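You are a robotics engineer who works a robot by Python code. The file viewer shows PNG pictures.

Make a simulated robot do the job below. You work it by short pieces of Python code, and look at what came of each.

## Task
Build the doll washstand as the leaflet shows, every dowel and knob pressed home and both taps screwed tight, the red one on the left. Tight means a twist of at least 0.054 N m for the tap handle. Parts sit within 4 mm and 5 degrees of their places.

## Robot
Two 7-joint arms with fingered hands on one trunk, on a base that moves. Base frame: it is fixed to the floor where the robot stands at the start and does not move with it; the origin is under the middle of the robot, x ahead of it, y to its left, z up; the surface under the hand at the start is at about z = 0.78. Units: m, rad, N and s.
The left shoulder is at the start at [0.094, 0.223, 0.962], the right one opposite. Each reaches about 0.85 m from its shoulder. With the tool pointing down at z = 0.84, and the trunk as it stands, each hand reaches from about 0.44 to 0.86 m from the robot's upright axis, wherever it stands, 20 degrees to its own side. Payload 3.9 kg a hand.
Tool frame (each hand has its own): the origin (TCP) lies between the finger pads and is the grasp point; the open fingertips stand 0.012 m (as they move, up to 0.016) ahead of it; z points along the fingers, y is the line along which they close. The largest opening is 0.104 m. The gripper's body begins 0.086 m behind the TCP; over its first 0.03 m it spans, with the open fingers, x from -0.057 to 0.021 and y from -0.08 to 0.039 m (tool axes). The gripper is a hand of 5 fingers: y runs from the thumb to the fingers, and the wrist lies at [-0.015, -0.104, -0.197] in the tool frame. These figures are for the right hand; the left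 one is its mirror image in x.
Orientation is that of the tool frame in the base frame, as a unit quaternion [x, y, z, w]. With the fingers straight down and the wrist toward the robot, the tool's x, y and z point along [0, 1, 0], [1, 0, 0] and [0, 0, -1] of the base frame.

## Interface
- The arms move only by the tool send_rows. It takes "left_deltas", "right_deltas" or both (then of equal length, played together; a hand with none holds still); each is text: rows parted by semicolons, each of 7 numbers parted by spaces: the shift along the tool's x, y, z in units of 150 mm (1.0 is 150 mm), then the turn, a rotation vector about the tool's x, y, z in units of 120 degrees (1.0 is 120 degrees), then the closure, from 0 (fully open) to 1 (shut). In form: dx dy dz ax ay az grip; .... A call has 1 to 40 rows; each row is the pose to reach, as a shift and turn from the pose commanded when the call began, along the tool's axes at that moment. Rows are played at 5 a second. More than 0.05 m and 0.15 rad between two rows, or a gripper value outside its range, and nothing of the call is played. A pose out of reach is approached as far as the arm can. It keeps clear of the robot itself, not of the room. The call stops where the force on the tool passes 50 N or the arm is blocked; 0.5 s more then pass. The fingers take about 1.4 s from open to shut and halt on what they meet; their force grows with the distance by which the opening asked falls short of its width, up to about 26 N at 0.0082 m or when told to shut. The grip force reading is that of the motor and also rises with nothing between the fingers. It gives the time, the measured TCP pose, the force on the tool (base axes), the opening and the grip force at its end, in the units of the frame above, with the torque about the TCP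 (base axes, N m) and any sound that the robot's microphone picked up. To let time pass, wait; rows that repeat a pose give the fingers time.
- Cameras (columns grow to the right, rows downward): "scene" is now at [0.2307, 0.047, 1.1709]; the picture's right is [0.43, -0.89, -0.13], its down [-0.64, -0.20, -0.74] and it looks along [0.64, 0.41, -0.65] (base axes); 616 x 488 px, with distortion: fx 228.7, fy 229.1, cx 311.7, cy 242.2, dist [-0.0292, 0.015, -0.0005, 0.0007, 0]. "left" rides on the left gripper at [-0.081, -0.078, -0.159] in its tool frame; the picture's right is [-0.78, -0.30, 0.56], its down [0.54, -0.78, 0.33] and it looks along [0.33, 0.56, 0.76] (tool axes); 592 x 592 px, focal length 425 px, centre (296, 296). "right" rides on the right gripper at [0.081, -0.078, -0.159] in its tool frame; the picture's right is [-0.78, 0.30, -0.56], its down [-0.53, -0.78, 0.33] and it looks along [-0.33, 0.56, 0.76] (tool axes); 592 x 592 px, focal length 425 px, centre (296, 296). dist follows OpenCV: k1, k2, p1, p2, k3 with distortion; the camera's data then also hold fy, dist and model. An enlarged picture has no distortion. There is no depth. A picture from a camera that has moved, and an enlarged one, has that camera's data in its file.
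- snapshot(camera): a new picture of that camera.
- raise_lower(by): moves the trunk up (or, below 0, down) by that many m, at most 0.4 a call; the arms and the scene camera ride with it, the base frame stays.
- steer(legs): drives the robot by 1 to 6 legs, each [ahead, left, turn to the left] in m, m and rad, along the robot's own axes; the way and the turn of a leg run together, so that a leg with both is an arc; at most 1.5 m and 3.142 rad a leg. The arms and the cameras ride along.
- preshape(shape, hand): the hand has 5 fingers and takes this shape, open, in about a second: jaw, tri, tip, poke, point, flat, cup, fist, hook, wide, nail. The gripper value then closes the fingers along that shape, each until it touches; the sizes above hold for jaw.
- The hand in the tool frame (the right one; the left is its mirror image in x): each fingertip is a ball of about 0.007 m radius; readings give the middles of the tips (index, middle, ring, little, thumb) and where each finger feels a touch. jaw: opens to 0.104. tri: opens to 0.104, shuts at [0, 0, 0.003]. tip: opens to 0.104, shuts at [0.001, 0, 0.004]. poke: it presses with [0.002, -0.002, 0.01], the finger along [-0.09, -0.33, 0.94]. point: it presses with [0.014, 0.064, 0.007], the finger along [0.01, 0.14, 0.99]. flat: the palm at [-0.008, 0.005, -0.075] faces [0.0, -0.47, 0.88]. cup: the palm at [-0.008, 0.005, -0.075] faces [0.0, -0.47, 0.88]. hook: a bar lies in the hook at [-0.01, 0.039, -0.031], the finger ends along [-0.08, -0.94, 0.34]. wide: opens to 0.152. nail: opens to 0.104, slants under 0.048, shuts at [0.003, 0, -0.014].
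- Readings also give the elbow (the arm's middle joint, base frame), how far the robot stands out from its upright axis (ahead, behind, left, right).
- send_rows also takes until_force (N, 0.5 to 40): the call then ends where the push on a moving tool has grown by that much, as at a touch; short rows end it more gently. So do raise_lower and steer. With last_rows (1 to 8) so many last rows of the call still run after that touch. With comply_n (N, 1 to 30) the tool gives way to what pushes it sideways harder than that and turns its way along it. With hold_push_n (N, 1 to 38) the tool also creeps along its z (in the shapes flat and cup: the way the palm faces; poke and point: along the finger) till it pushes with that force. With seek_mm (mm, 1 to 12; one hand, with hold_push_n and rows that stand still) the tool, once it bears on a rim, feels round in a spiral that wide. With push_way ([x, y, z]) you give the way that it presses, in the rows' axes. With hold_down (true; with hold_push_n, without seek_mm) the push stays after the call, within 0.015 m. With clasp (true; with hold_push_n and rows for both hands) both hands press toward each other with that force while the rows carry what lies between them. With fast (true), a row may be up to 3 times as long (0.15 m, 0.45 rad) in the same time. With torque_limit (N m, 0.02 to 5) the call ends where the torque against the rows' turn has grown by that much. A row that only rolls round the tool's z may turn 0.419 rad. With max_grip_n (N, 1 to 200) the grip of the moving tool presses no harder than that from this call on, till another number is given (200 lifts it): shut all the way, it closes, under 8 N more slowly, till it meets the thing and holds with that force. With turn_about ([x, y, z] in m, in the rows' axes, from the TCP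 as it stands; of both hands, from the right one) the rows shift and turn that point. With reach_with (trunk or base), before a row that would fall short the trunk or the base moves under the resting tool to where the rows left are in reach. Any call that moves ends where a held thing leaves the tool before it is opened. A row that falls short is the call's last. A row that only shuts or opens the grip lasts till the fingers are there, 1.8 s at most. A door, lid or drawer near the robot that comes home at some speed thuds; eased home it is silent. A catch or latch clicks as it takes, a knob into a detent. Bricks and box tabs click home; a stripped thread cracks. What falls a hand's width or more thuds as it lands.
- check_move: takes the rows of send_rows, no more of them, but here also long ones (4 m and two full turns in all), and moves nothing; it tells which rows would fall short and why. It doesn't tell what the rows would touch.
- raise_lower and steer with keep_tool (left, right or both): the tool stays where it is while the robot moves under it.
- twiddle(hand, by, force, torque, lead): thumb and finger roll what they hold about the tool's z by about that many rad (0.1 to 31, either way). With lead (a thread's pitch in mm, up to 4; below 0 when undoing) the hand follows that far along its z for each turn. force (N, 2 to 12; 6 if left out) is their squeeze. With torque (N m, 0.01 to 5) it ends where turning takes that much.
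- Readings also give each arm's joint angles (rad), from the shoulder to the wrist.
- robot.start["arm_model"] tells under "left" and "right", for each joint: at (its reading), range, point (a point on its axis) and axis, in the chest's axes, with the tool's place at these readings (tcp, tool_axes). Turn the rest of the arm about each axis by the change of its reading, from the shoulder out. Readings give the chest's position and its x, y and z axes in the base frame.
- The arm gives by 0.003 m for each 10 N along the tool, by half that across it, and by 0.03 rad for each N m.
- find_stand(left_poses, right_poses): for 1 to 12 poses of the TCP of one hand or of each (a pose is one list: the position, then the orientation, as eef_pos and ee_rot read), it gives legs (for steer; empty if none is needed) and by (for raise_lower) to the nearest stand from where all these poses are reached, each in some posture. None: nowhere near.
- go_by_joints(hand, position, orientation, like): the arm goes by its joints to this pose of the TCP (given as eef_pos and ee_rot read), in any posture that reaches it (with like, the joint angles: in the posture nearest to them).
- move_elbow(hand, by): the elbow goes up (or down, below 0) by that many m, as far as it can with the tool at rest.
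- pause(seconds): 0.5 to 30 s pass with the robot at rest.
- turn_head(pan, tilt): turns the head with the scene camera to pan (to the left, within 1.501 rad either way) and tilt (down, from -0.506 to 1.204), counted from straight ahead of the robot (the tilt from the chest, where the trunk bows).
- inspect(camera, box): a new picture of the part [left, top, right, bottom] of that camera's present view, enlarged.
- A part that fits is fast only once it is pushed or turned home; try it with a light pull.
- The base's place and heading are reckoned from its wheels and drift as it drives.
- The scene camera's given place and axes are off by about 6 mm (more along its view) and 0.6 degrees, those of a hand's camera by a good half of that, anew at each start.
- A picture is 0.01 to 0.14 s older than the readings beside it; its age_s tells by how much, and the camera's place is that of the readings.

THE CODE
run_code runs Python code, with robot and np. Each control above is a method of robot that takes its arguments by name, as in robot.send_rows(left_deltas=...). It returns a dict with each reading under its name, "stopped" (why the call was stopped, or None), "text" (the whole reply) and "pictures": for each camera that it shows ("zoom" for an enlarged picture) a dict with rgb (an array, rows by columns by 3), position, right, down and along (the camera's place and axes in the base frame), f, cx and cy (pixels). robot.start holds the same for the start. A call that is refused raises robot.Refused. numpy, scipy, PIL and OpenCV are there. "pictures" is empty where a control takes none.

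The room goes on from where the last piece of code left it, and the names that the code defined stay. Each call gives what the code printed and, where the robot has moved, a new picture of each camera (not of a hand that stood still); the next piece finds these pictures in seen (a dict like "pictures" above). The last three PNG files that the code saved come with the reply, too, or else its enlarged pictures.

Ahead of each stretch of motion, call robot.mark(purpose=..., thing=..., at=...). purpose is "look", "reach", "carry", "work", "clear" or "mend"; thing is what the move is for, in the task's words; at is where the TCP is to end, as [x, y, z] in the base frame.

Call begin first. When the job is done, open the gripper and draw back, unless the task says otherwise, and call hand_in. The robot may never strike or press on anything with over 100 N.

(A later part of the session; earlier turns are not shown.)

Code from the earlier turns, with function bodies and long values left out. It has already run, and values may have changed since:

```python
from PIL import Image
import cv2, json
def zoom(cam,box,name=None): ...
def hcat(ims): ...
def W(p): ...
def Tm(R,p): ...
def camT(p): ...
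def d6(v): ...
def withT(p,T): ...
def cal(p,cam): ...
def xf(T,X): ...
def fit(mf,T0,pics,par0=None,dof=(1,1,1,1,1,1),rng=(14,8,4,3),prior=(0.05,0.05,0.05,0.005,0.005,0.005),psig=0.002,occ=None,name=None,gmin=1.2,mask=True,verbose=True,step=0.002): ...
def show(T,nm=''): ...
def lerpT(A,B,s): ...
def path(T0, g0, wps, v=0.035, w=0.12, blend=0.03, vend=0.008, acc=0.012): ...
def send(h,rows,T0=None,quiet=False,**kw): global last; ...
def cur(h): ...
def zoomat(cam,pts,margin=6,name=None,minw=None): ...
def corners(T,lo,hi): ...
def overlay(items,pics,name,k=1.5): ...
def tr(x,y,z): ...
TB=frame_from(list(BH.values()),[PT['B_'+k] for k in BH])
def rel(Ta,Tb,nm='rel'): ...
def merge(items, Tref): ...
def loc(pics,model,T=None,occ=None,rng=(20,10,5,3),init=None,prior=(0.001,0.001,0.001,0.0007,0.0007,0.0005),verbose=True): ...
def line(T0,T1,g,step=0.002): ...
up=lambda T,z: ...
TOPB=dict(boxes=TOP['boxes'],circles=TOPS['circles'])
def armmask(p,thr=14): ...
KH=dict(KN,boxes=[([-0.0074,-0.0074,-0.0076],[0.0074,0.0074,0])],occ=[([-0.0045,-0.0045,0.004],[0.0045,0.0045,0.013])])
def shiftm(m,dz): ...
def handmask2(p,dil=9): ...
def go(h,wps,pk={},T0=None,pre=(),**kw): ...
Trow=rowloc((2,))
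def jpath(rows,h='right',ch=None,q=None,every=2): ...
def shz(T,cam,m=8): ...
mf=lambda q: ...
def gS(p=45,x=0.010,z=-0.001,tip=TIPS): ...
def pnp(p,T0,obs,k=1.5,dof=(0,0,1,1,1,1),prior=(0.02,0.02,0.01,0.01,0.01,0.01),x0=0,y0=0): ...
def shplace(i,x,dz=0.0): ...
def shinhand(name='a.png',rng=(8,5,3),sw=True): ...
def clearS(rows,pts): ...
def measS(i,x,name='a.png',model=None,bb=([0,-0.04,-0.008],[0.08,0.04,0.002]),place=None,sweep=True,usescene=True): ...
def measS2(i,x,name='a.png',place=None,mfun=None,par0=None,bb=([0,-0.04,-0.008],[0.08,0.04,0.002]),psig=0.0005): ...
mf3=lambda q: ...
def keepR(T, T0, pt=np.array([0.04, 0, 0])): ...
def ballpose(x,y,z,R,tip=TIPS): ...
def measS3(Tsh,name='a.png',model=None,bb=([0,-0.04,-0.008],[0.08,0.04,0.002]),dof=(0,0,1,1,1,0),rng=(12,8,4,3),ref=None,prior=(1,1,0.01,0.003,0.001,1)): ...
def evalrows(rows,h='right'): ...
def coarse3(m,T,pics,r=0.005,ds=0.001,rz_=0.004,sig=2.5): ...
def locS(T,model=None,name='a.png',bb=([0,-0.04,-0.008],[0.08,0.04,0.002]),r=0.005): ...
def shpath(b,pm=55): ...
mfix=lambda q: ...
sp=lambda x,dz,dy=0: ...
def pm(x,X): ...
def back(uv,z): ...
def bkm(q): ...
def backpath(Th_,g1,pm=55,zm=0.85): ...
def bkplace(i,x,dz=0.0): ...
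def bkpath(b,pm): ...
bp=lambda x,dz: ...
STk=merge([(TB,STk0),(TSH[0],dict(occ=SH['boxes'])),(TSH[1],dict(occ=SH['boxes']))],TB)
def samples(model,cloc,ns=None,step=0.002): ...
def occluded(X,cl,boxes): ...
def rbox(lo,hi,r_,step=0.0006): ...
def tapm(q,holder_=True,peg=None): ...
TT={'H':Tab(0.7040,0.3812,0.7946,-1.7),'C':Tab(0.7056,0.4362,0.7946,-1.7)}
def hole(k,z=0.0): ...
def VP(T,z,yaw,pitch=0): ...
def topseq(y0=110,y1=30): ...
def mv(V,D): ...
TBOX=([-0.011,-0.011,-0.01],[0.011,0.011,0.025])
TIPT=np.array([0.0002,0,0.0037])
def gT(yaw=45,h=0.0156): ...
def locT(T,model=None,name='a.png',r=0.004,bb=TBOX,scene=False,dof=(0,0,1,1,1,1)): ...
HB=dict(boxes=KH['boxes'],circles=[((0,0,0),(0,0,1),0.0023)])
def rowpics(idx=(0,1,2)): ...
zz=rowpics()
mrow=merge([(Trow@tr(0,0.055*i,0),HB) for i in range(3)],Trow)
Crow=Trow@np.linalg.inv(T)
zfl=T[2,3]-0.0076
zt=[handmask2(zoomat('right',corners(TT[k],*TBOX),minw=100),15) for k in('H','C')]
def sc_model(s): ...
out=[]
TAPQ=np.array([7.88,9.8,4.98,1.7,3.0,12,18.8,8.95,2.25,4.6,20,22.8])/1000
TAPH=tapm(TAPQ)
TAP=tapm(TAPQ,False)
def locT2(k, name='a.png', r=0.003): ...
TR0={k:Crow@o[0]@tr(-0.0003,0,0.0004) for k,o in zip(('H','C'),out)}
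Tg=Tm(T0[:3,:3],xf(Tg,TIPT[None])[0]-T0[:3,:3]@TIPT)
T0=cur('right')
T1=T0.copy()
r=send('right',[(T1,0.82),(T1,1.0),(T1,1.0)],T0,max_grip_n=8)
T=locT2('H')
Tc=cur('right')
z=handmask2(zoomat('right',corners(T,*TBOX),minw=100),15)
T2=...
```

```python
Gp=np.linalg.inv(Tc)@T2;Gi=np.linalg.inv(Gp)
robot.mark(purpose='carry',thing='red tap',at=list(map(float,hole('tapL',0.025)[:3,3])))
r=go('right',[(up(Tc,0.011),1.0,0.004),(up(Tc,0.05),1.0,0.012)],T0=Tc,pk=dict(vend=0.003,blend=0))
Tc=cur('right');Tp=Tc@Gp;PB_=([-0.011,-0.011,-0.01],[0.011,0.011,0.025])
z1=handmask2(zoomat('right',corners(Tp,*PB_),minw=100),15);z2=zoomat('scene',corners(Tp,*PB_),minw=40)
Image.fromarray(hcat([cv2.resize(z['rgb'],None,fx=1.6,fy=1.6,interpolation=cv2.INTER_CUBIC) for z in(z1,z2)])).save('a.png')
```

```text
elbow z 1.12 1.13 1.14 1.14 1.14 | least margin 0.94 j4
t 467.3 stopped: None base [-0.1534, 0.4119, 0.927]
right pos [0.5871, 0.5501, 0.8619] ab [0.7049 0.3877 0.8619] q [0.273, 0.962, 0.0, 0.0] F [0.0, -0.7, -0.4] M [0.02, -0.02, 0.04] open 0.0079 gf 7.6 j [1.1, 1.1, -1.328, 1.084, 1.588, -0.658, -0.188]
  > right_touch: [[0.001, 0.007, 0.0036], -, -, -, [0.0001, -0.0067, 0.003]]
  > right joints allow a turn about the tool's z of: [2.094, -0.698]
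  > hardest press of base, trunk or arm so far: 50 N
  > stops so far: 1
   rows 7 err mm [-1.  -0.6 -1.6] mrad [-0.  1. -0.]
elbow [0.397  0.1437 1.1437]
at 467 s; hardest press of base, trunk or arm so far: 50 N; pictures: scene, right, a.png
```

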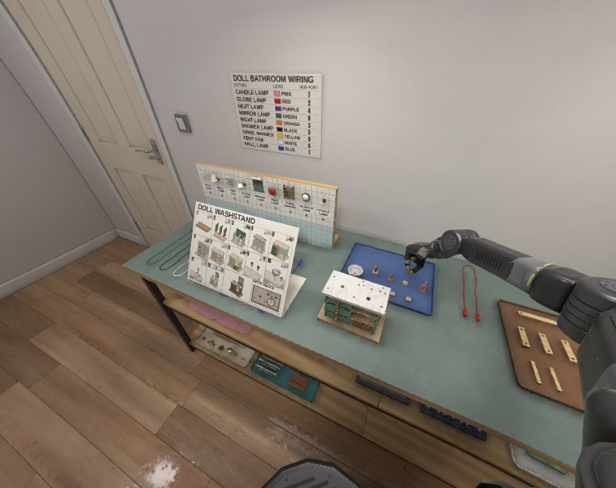

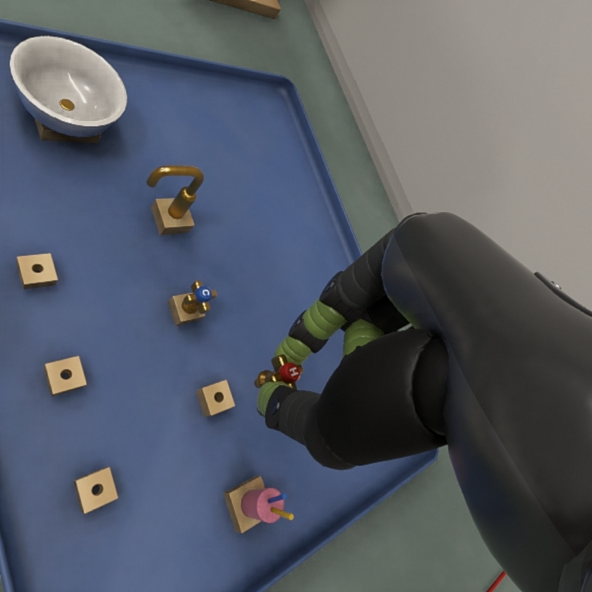

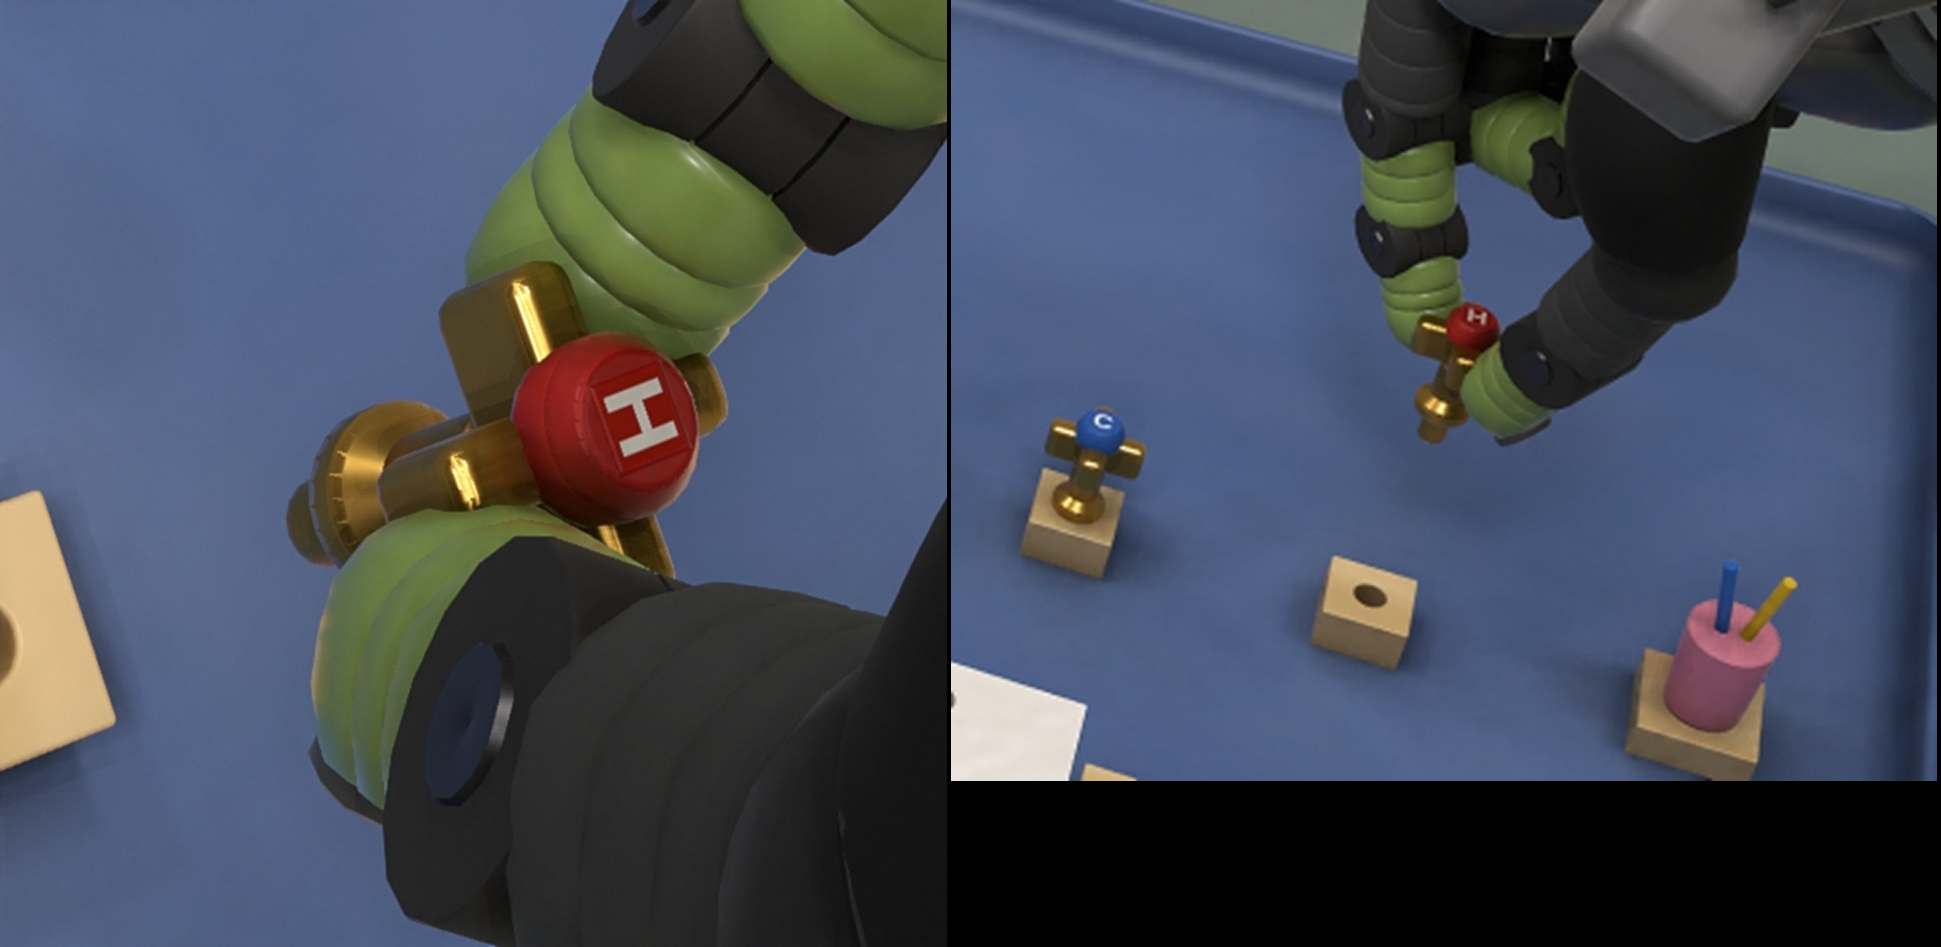

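```python
mfp=lambda q:tapm(TAPQ,False,peg=(q[0],q[1]))
Tq=Tp@tr(0,0,0.015)
def sh15(m):
    o=np.array([0,0,-0.015]);f=lambda L:dict(L,org=L['org']+o) if 'org' in L else dict(rb=(L['rb'][0]+o,L['rb'][1]+o,L['rb'][2]))
    return dict(lathes=[f(L) for L in m['lathes']],occ=[f(L) for L in m['occ']],tubes=[(a+o,b_+o,r_,n_) for a,b_,r_,n_ in m['tubes']])
T,par=fit(lambda q:sh15(mfp(q)),Tq,[z1],par0=[0.0024,0.008],psig=0.001,rng=(10,6,4,3),step=0.0005,gmin=0.8,prior=(0.04,0.04,0.05,0.0003,0.0003,0.0002));T=T@tr(0,0,-0.015);rel(Tp,T,'slip');show(T,'tap')
print('cross centre in tool',(xf(np.linalg.inv(Tc)@T,np.array([[0,0,0.015]]))*1000).round(2))
overlay([(T,mfp(par))],[z1,z2],'a.png',k=1.6)
Gp=np.linalg.inv(Tc)@T;Gi=np.linalg.inv(Gp);PEG=par
def tapat(k,z,dyaw=66): return hole(k,z)@d6([0,0,np.radians(dyaw),0,0,0])
b=tapat('tapL',0.016)@Gi;show(b)
wps=[(Tm(lerpT(Tc,b,0.3)[:3,:3],W([0.67,0.41,0.945])),1.0),(Tm(lerpT(Tc,b,0.9)[:3,:3],W([0.545,0.50,0.968])),1.0),(b,1.0,0.015)]
pk=dict(v=0.03,blend=0.02,acc=0.008);rows=path(Tc,1.0,wps,**pk);print(len(rows));jpath(rows,every=3)
```

```text
fit n [217] med [0.39] moved [ 12.3 -24.4 -25.5   0.1   0.1   0.3] sd [1.09 3.71 4.34 0.23 0.01 0.34] par [2.42 7.14]
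slip mm [0.42 0.26 0.32] deg [ 0.72 -1.39 -1.47]
tap ab [0.7048 0.3898 0.8445] rpy [ 0.84 -0.1  -0.62]
cross centre in tool [[0.44 0.13 2.95]]
 ab [0.515  0.519  0.9501] rpy [-179.48    0.45 -160.27]
14
0 tcp [0.701 0.392 0.872] q [ 1.11  1.11 -1.32  1.11  1.6  -0.68 -0.22] m 1.07 j4 elbow [0.397 0.14  1.146]
3 tcp [0.673 0.408 0.935] q [ 1.19  1.16 -1.26  1.21  1.73 -0.88 -0.48] m 1.13 j6 elbow [0.395 0.128 1.165]
6 tcp [0.616 0.449 0.955] q [ 1.21  1.15 -1.23  1.34  1.81 -1.   -0.69] m 1.00 j6 elbow [0.397 0.132 1.167]
9 tcp [0.557 0.491 0.966] q [ 1.23  1.09 -1.22  1.43  1.87 -1.12 -0.85] m 0.89 j6 elbow [0.405 0.15  1.164]
12 tcp [0.523 0.514 0.955] q [ 1.22  1.05 -1.24  1.48  1.87 -1.14 -0.91] m 0.87 j6 elbow [0.408 0.162 1.157]
13 tcp [0.515 0.519 0.95 ] q [ 1.21  1.04 -1.24  1.49  1.87 -1.14 -0.93] m 0.87 j6 elbow [0.409 0.166 1.155]
at 467 s; hardest press of base, trunk or arm so far: 50 N; pictures: a.png
```

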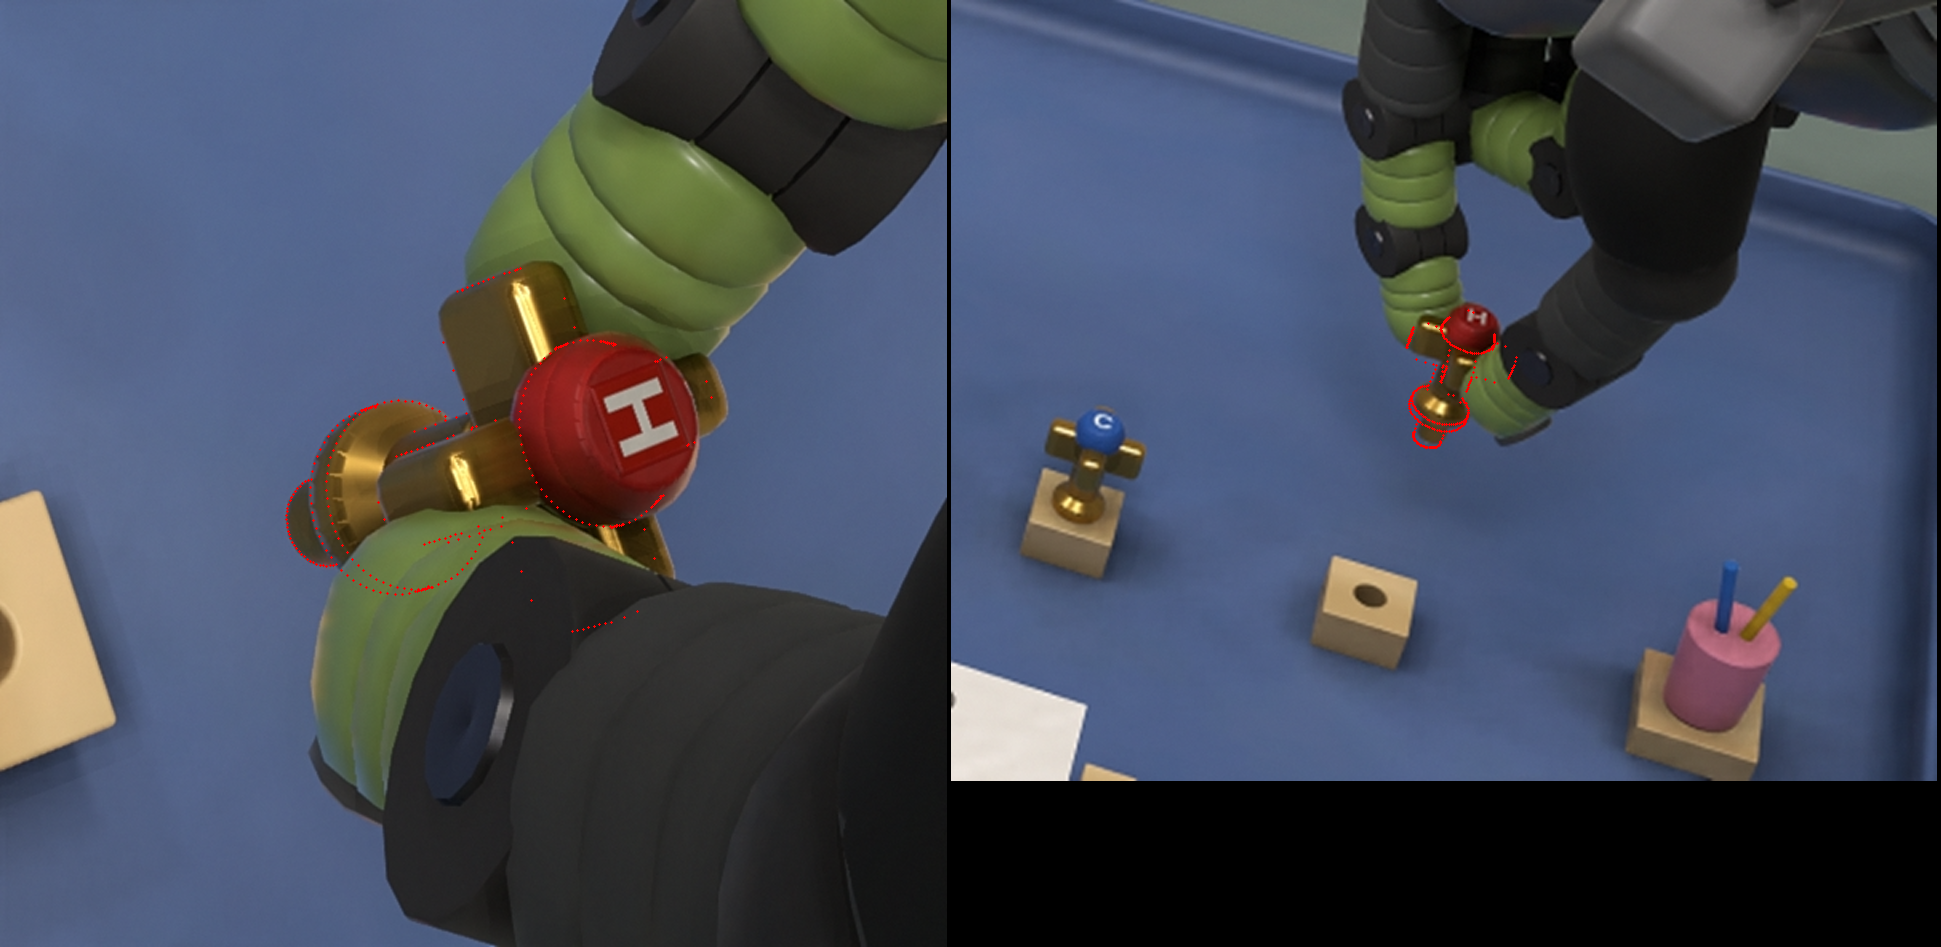

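```python
r=go('right',wps,T0=Tc,pk=pk)
TOPM=dict(boxes=[(np.array(lo)+[0,0,0.12],np.array(hi)+[0,0,0.12]) for lo,hi in TOPB['boxes']],circles=[(np.array(c)+[0,0,0.12],ax,r_) for c,ax,r_ in TOPB['circles']])
def locTop(occ=None,wb=([-0.046,-0.09,0.11],[0.052,0.09,0.12])):
    zw=handmask2(zoomat('right',corners(TB,*wb)),15);zs=armmask(zoomat('scene',corners(TB,[-0.056,-0.1,-0.014],[0.056,0.1,0.125])))
    (zw,),C=loc([zw],STk,rng=(14,8,4,3),occ=occ,prior=(0.002,0.002,0.002,0.001,0.001,0.001));(zs,),Cs=loc([zs],STk,rng=(8,5,3),occ=occ)
    return zw,C,zs,Cs
def measT(model,k,bb=PB_,name='a.png',zc=0.015,shm=sh15,L=None,Tinit=None,prior=(0.02,0.02,0.03,0.0005,0.0005,0.0005),rng=(10,6,4,3),dof=(1,1,1,1,1,1),minw=(100,40)):
    Tc=cur('right');Tp=Tc@Gp if Tinit is None else Tinit;L=PEG[1] if L is None else L
    zw,C,zs,Cs=locTop(occ=[(Tp,model)]+PLACED)
    Tp=C@Tp if Tinit is None else Tinit
    z1=zoomat('right',xf(np.linalg.inv(C),corners(Tp,*bb)),minw=minw[0]);z1=handmask2(withT(z1,C@camT(z1)),15)
    z2=zoomat('scene',xf(np.linalg.inv(Cs),corners(Tp,*bb)),minw=minw[1],margin=2);z2=handmask2(withT(z2,Cs@camT(z2)),5)
    T,_=fit(shm(model),Tp@tr(0,0,zc),[z1,z2],dof=dof,rng=rng,step=0.0005,gmin=0.8,prior=prior,occ=[(TB,TOPM)]+PLACED);T=T@tr(0,0,-zc)
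    rel(Tp,T,'vs pred');D=rel(hole(k),T,'vs hole');print('axis lean x,y deg',np.degrees(D[:2,2]).round(2),'peg tip',(xf(D,np.array([[0,0,-L]]))[0]*1000).round(2))
    overlay([(T,model),(TB,TOPM)],[zw,z1,zs,z2],name,k=1.4);return Tc,C,T
PLACED=[];TAPP=mfp(PEG)
Tc,C,Th=measT(TAPP,'tapL')
```

```text
elbow z 1.15 1.16 1.17 1.17 1.17 1.16 1.16 1.15 | least margin 0.86 j6
t 470.7 stopped: None base [-0.1534, 0.4119, 0.927]
right pos [0.3697, 0.6313, 0.9506] ab [0.5144 0.5202 0.9506] q [-0.29, 0.957, -0.006, 0.003] F [-0.6, 0.1, 0.5] M [0.04, 0.01, -0.01] open 0.0079 gf 8.6 j [1.216, 1.042, -1.244, 1.497, 1.876, -1.136, -0.918]
  > right_touch: [[0.0007, 0.0072, 0.004], -, -, -, [0.0, -0.0057, 0.0032]]
  > right joints allow a turn about the tool's z of: [3.491, -2.269]
  > hardest press of base, trunk or arm so far: 50 N
  > stops so far: 1
   rows 14 err mm [-0.8  0.9  0.5] mrad [4. 5. 6.]
elbow [0.4077 0.1666 1.1573]
fit n [618] med [0.1] moved [-1.6  1.7  0.4 -1.3 -1.4  0.7] sd [0.42 0.9  0.37 0.1  0.05 0.06] par []
fit n [1075] med [0.18] moved [ 1.3 -2.8  0.1 -0.3 -0.2  0.7] sd [0.88 0.66 0.71 0.15 0.09 0.2 ] par []
fit n [244, 272] med [0.44, 0.53] moved [-3.4  1.3  5.1 -0.4  0.1  0.8] sd [1.03 1.51 3.89 0.04 0.01 0.06] par []
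vs pred mm [-0.46  0.05  0.83] deg [-0.2   0.08  0.29]
vs hole mm [-0.06  1.56 16.61] deg [-0.18  0.32 65.95]
axis lean x,y deg [-0.03  0.36] peg tip [-0.06  1.52  9.47]
at 471 s; hardest press of base, trunk or arm so far: 50 N; pictures: scene, right, a.png
```

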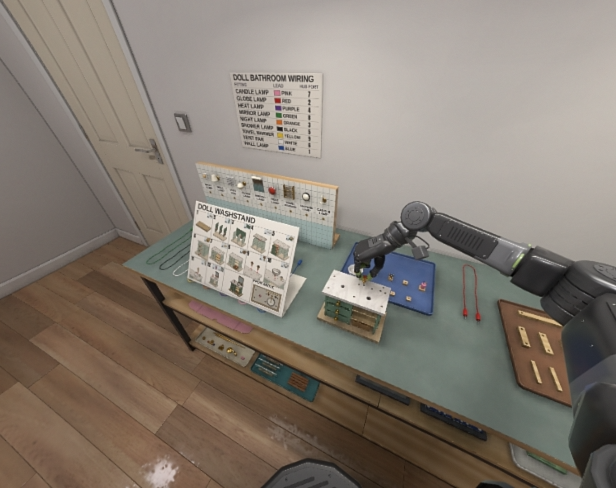

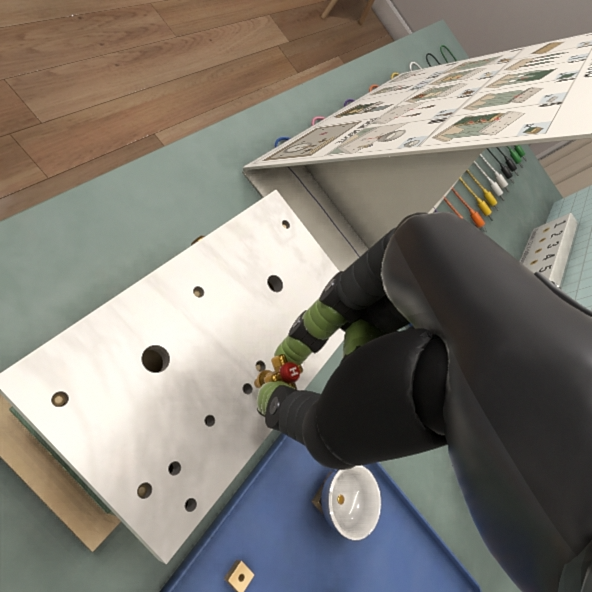

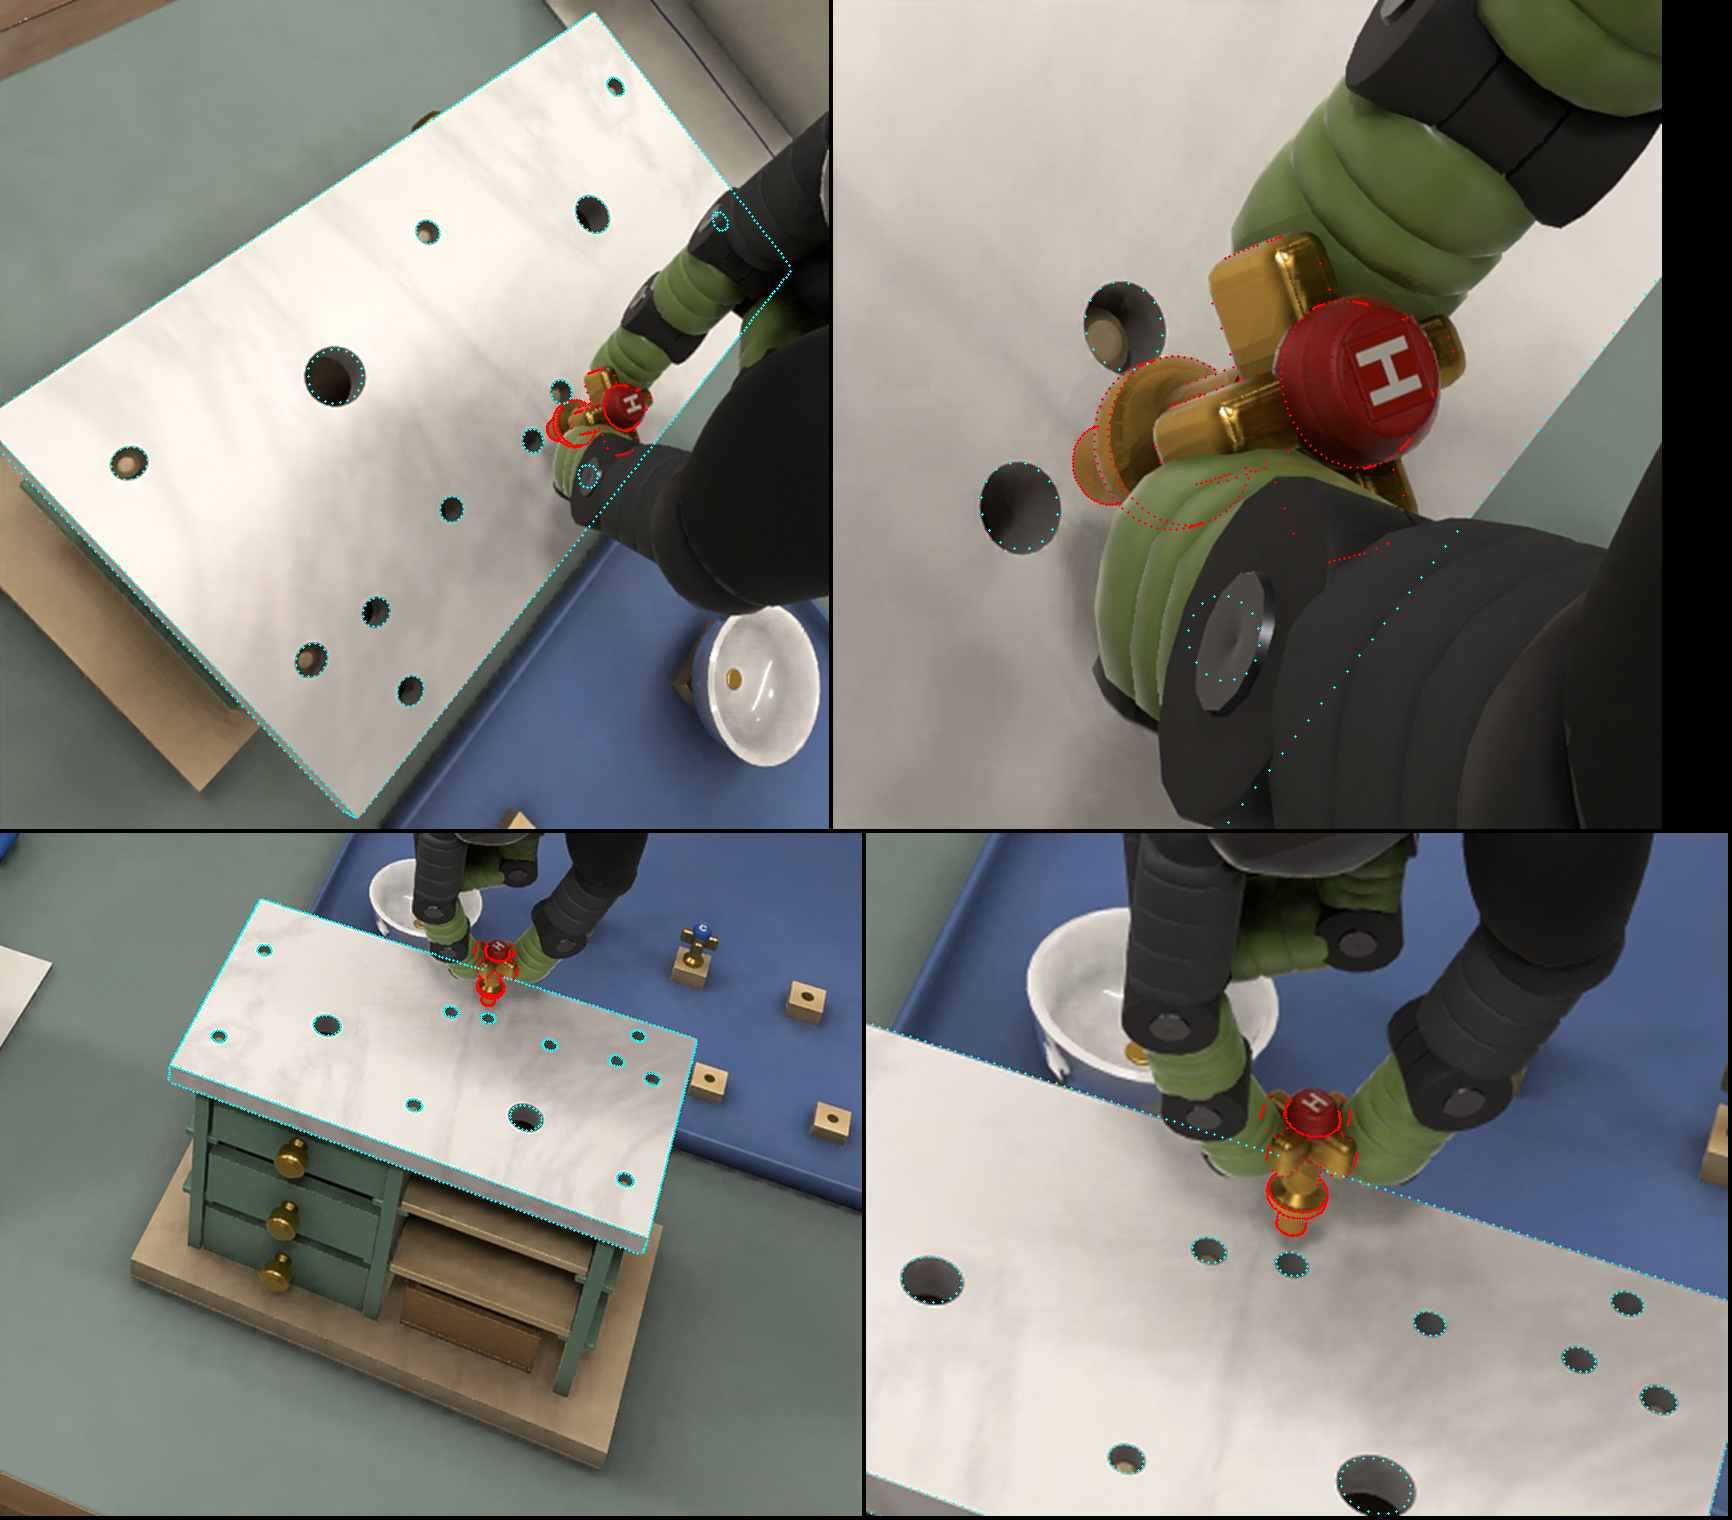

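```python
def tipto(k,Th,C,d,L=None,step=0.002,F=2.5,g=1.0,then=None,**kw):
    L=PEG[1] if L is None else L;tip=xf(Th,np.array([[0,0,-L]]))[0];T0=C@cur('right')
    def at_(d): T=T0.copy();T[:3,3]+=hole(k,d)[:3,3]-tip;return T
    T1=at_(d)
    if then is None:
        Tm_=T1.copy();Tm_[2,3]=T1[2,3]+0.45*(T0[2,3]-T1[2,3]);rows=line(T0,Tm_,g,step)+line(Tm_,T1,g,step)
    else: rows=[(T1,g)]+line(T1,at_(then),g,0.001)
    return send('right',rows,T0,until_force=F,**kw)
Gp=np.linalg.inv(C@Tc)@Th;Gi=np.linalg.inv(Gp)
r=tipto('tapL',Th,C,0.0013)
Tc,C,Th=measT(TAPP,'tapL')
```

```text
t 472.6 stopped: None base [-0.1534, 0.4119, 0.927]
right pos [0.3703, 0.6293, 0.9411] ab [0.5145 0.5181 0.9411] q [-0.29, 0.957, -0.005, 0.003] F [-0.6, 0.7, 0.5] M [0.0, 0.0, -0.02] open 0.0079 gf 8.7 j [1.197, 1.045, -1.244, 1.496, 1.874, -1.122, -0.932]
  > right_touch: [[0.0019, 0.0071, 0.004], -, -, -, [0.0001, -0.0076, 0.0026]]
  > right joints allow a turn about the tool's z of: [3.491, -2.269]
  > hardest press of base, trunk or arm so far: 50 N
  > stops so far: 1
fit n [600] med [0.11] moved [-0.2  0.7  0.4 -2.2 -1.7  0.2] sd [0.41 0.84 0.38 0.1  0.05 0.06] par []
fit n [1086] med [0.18] moved [ 1.1 -2.9  0.2 -0.3 -0.2  0.6] sd [0.88 0.65 0.71 0.15 0.09 0.2 ] par []
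fit n [257, 275] med [0.65, 0.61] moved [-1.   4.4  0.5 -0.1  0.   0.2] sd [1.18 1.86 3.62 0.04 0.01 0.06] par []
vs pred mm [-0.19 -0.01  0.23] deg [-0.06  0.25  0.03]
vs hole mm [ 0.35 -0.62  8.62] deg [-0.2   0.53 65.9 ]
axis lean x,y deg [0.03 0.56] peg tip [ 0.34 -0.69  1.48]
at 473 s; hardest press of base, trunk or arm so far: 50 N; pictures: scene, right, a.png
```

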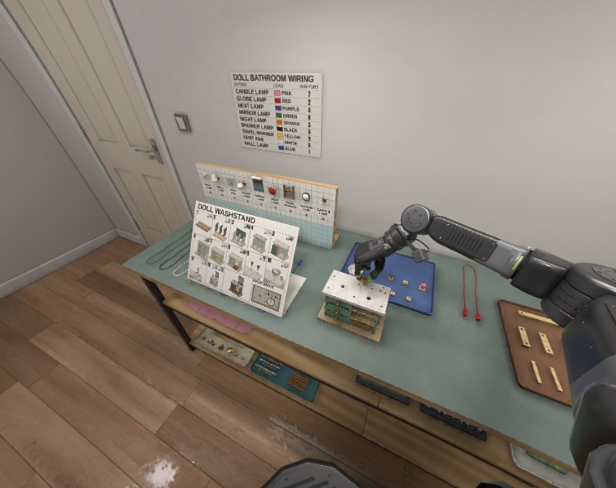

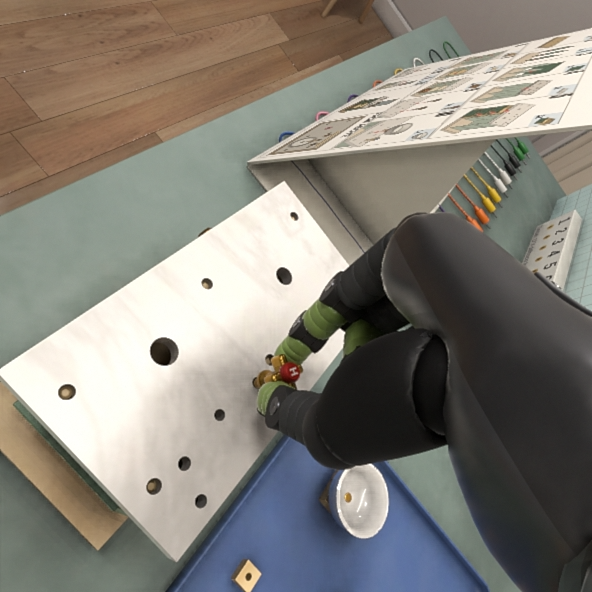

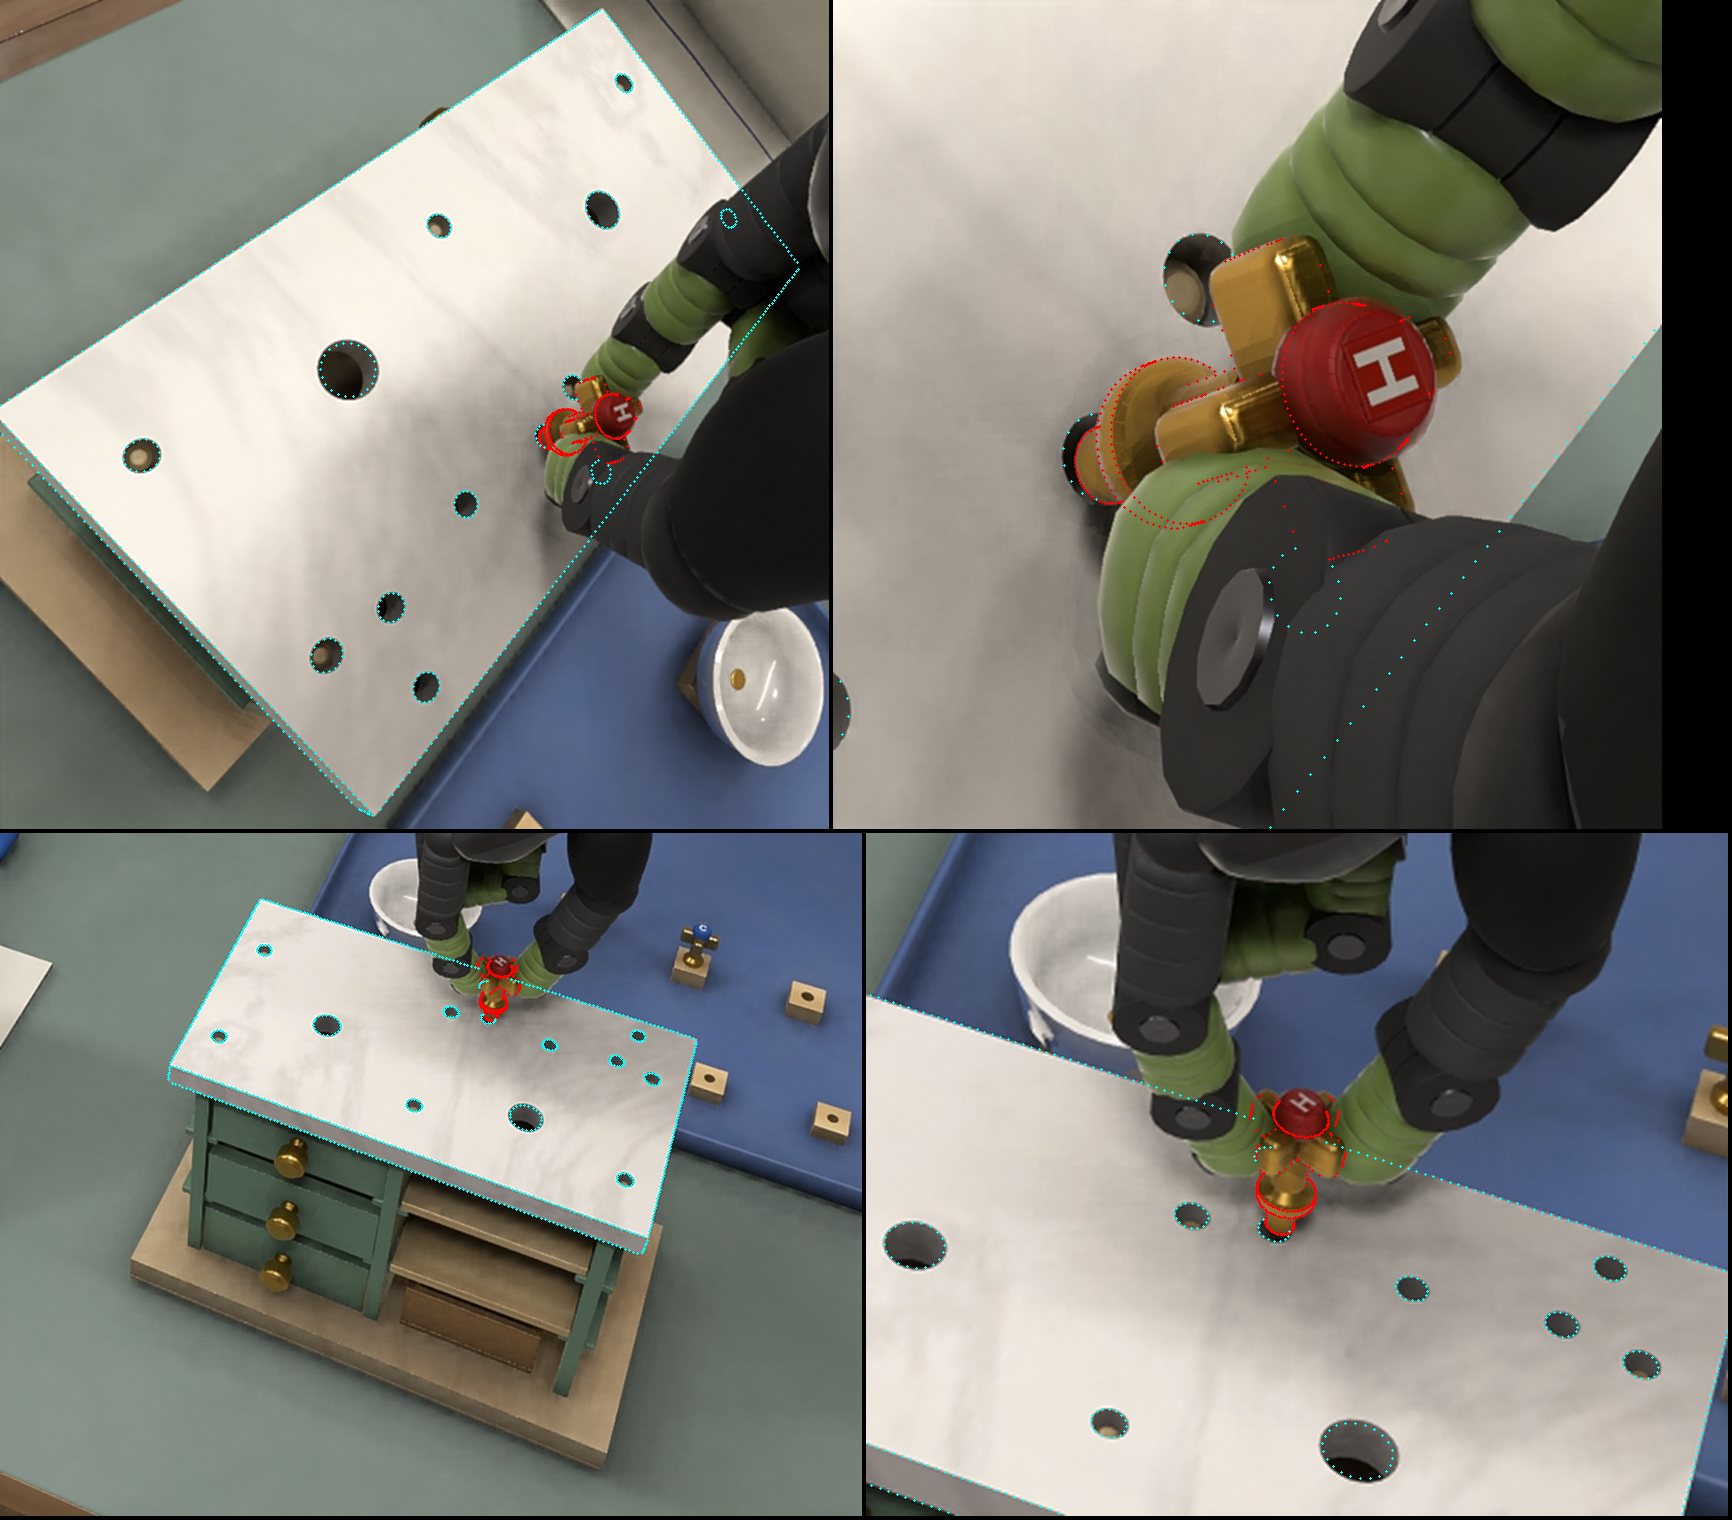

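```python
Gp=np.linalg.inv(C@Tc)@Th;Gi=np.linalg.inv(Gp)
r=tipto('tapL',Th,C,0.001,then=-0.006,F=2.5)
Tc,C,Th=measT(TAPP,'tapL')
```

```text
t 474.5 stopped: stopped in row 7 (right hand): the force on the tool changed by as much as was asked; the commanded pose now lies on the row's line, as far along as the tool got base [-0.1534, 0.4119, 0.927]
right pos [0.3703, 0.6287, 0.9382] ab [0.5143 0.5175 0.9382] q [-0.29, 0.957, -0.005, 0.003] F [0.6, 0.6, -0.3] M [0.0, 0.04, 0.04] open 0.0074 gf 7.8 j [1.19, 1.042, -1.244, 1.491, 1.873, -1.117, -0.935]
  > right_touch: [[0.001, 0.0066, 0.0039], -, -, -, [0.0, -0.007, 0.0028]]
  > right joints allow a turn about the tool's z of: [3.491, -2.269]
  > hardest press of base, trunk or arm so far: 50 N
  > stops so far: 1
  > stopped in row 7 (right hand): the force on the tool changed by as much as was asked; the commanded pose now lies on the row's line, as far along as the tool got
fit n [589] med [0.16] moved [-1.2 -1.9  0.3 -0.9 -1.4  0.4] sd [0.42 0.96 0.38 0.11 0.05 0.06] par []
fit n [1015] med [0.17] moved [ 1.1 -3.5 -0.7 -0.2 -0.2  0.5] sd [1.13 0.67 1.02 0.16 0.11 0.21] par []
fit n [234, 225] med [0.71, 0.69] moved [ -1.8 -19.   35.2   0.1   0.5  -0.1] sd [1.57 2.76 3.84 0.04 0.01 0.06] par []
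vs pred mm [ 0.39  0.43 -0.06] deg [-0.12 -1.08  2.02]
vs hole mm [ 0.18 -0.11  4.72] deg [-0.21 -0.56 67.94]
axis lean x,y deg [-0.4  -0.44] peg tip [ 0.23 -0.06 -2.42]
at 474 s; hardest press of base, trunk or arm so far: 50 N; pictures: scene, right, a.png
```

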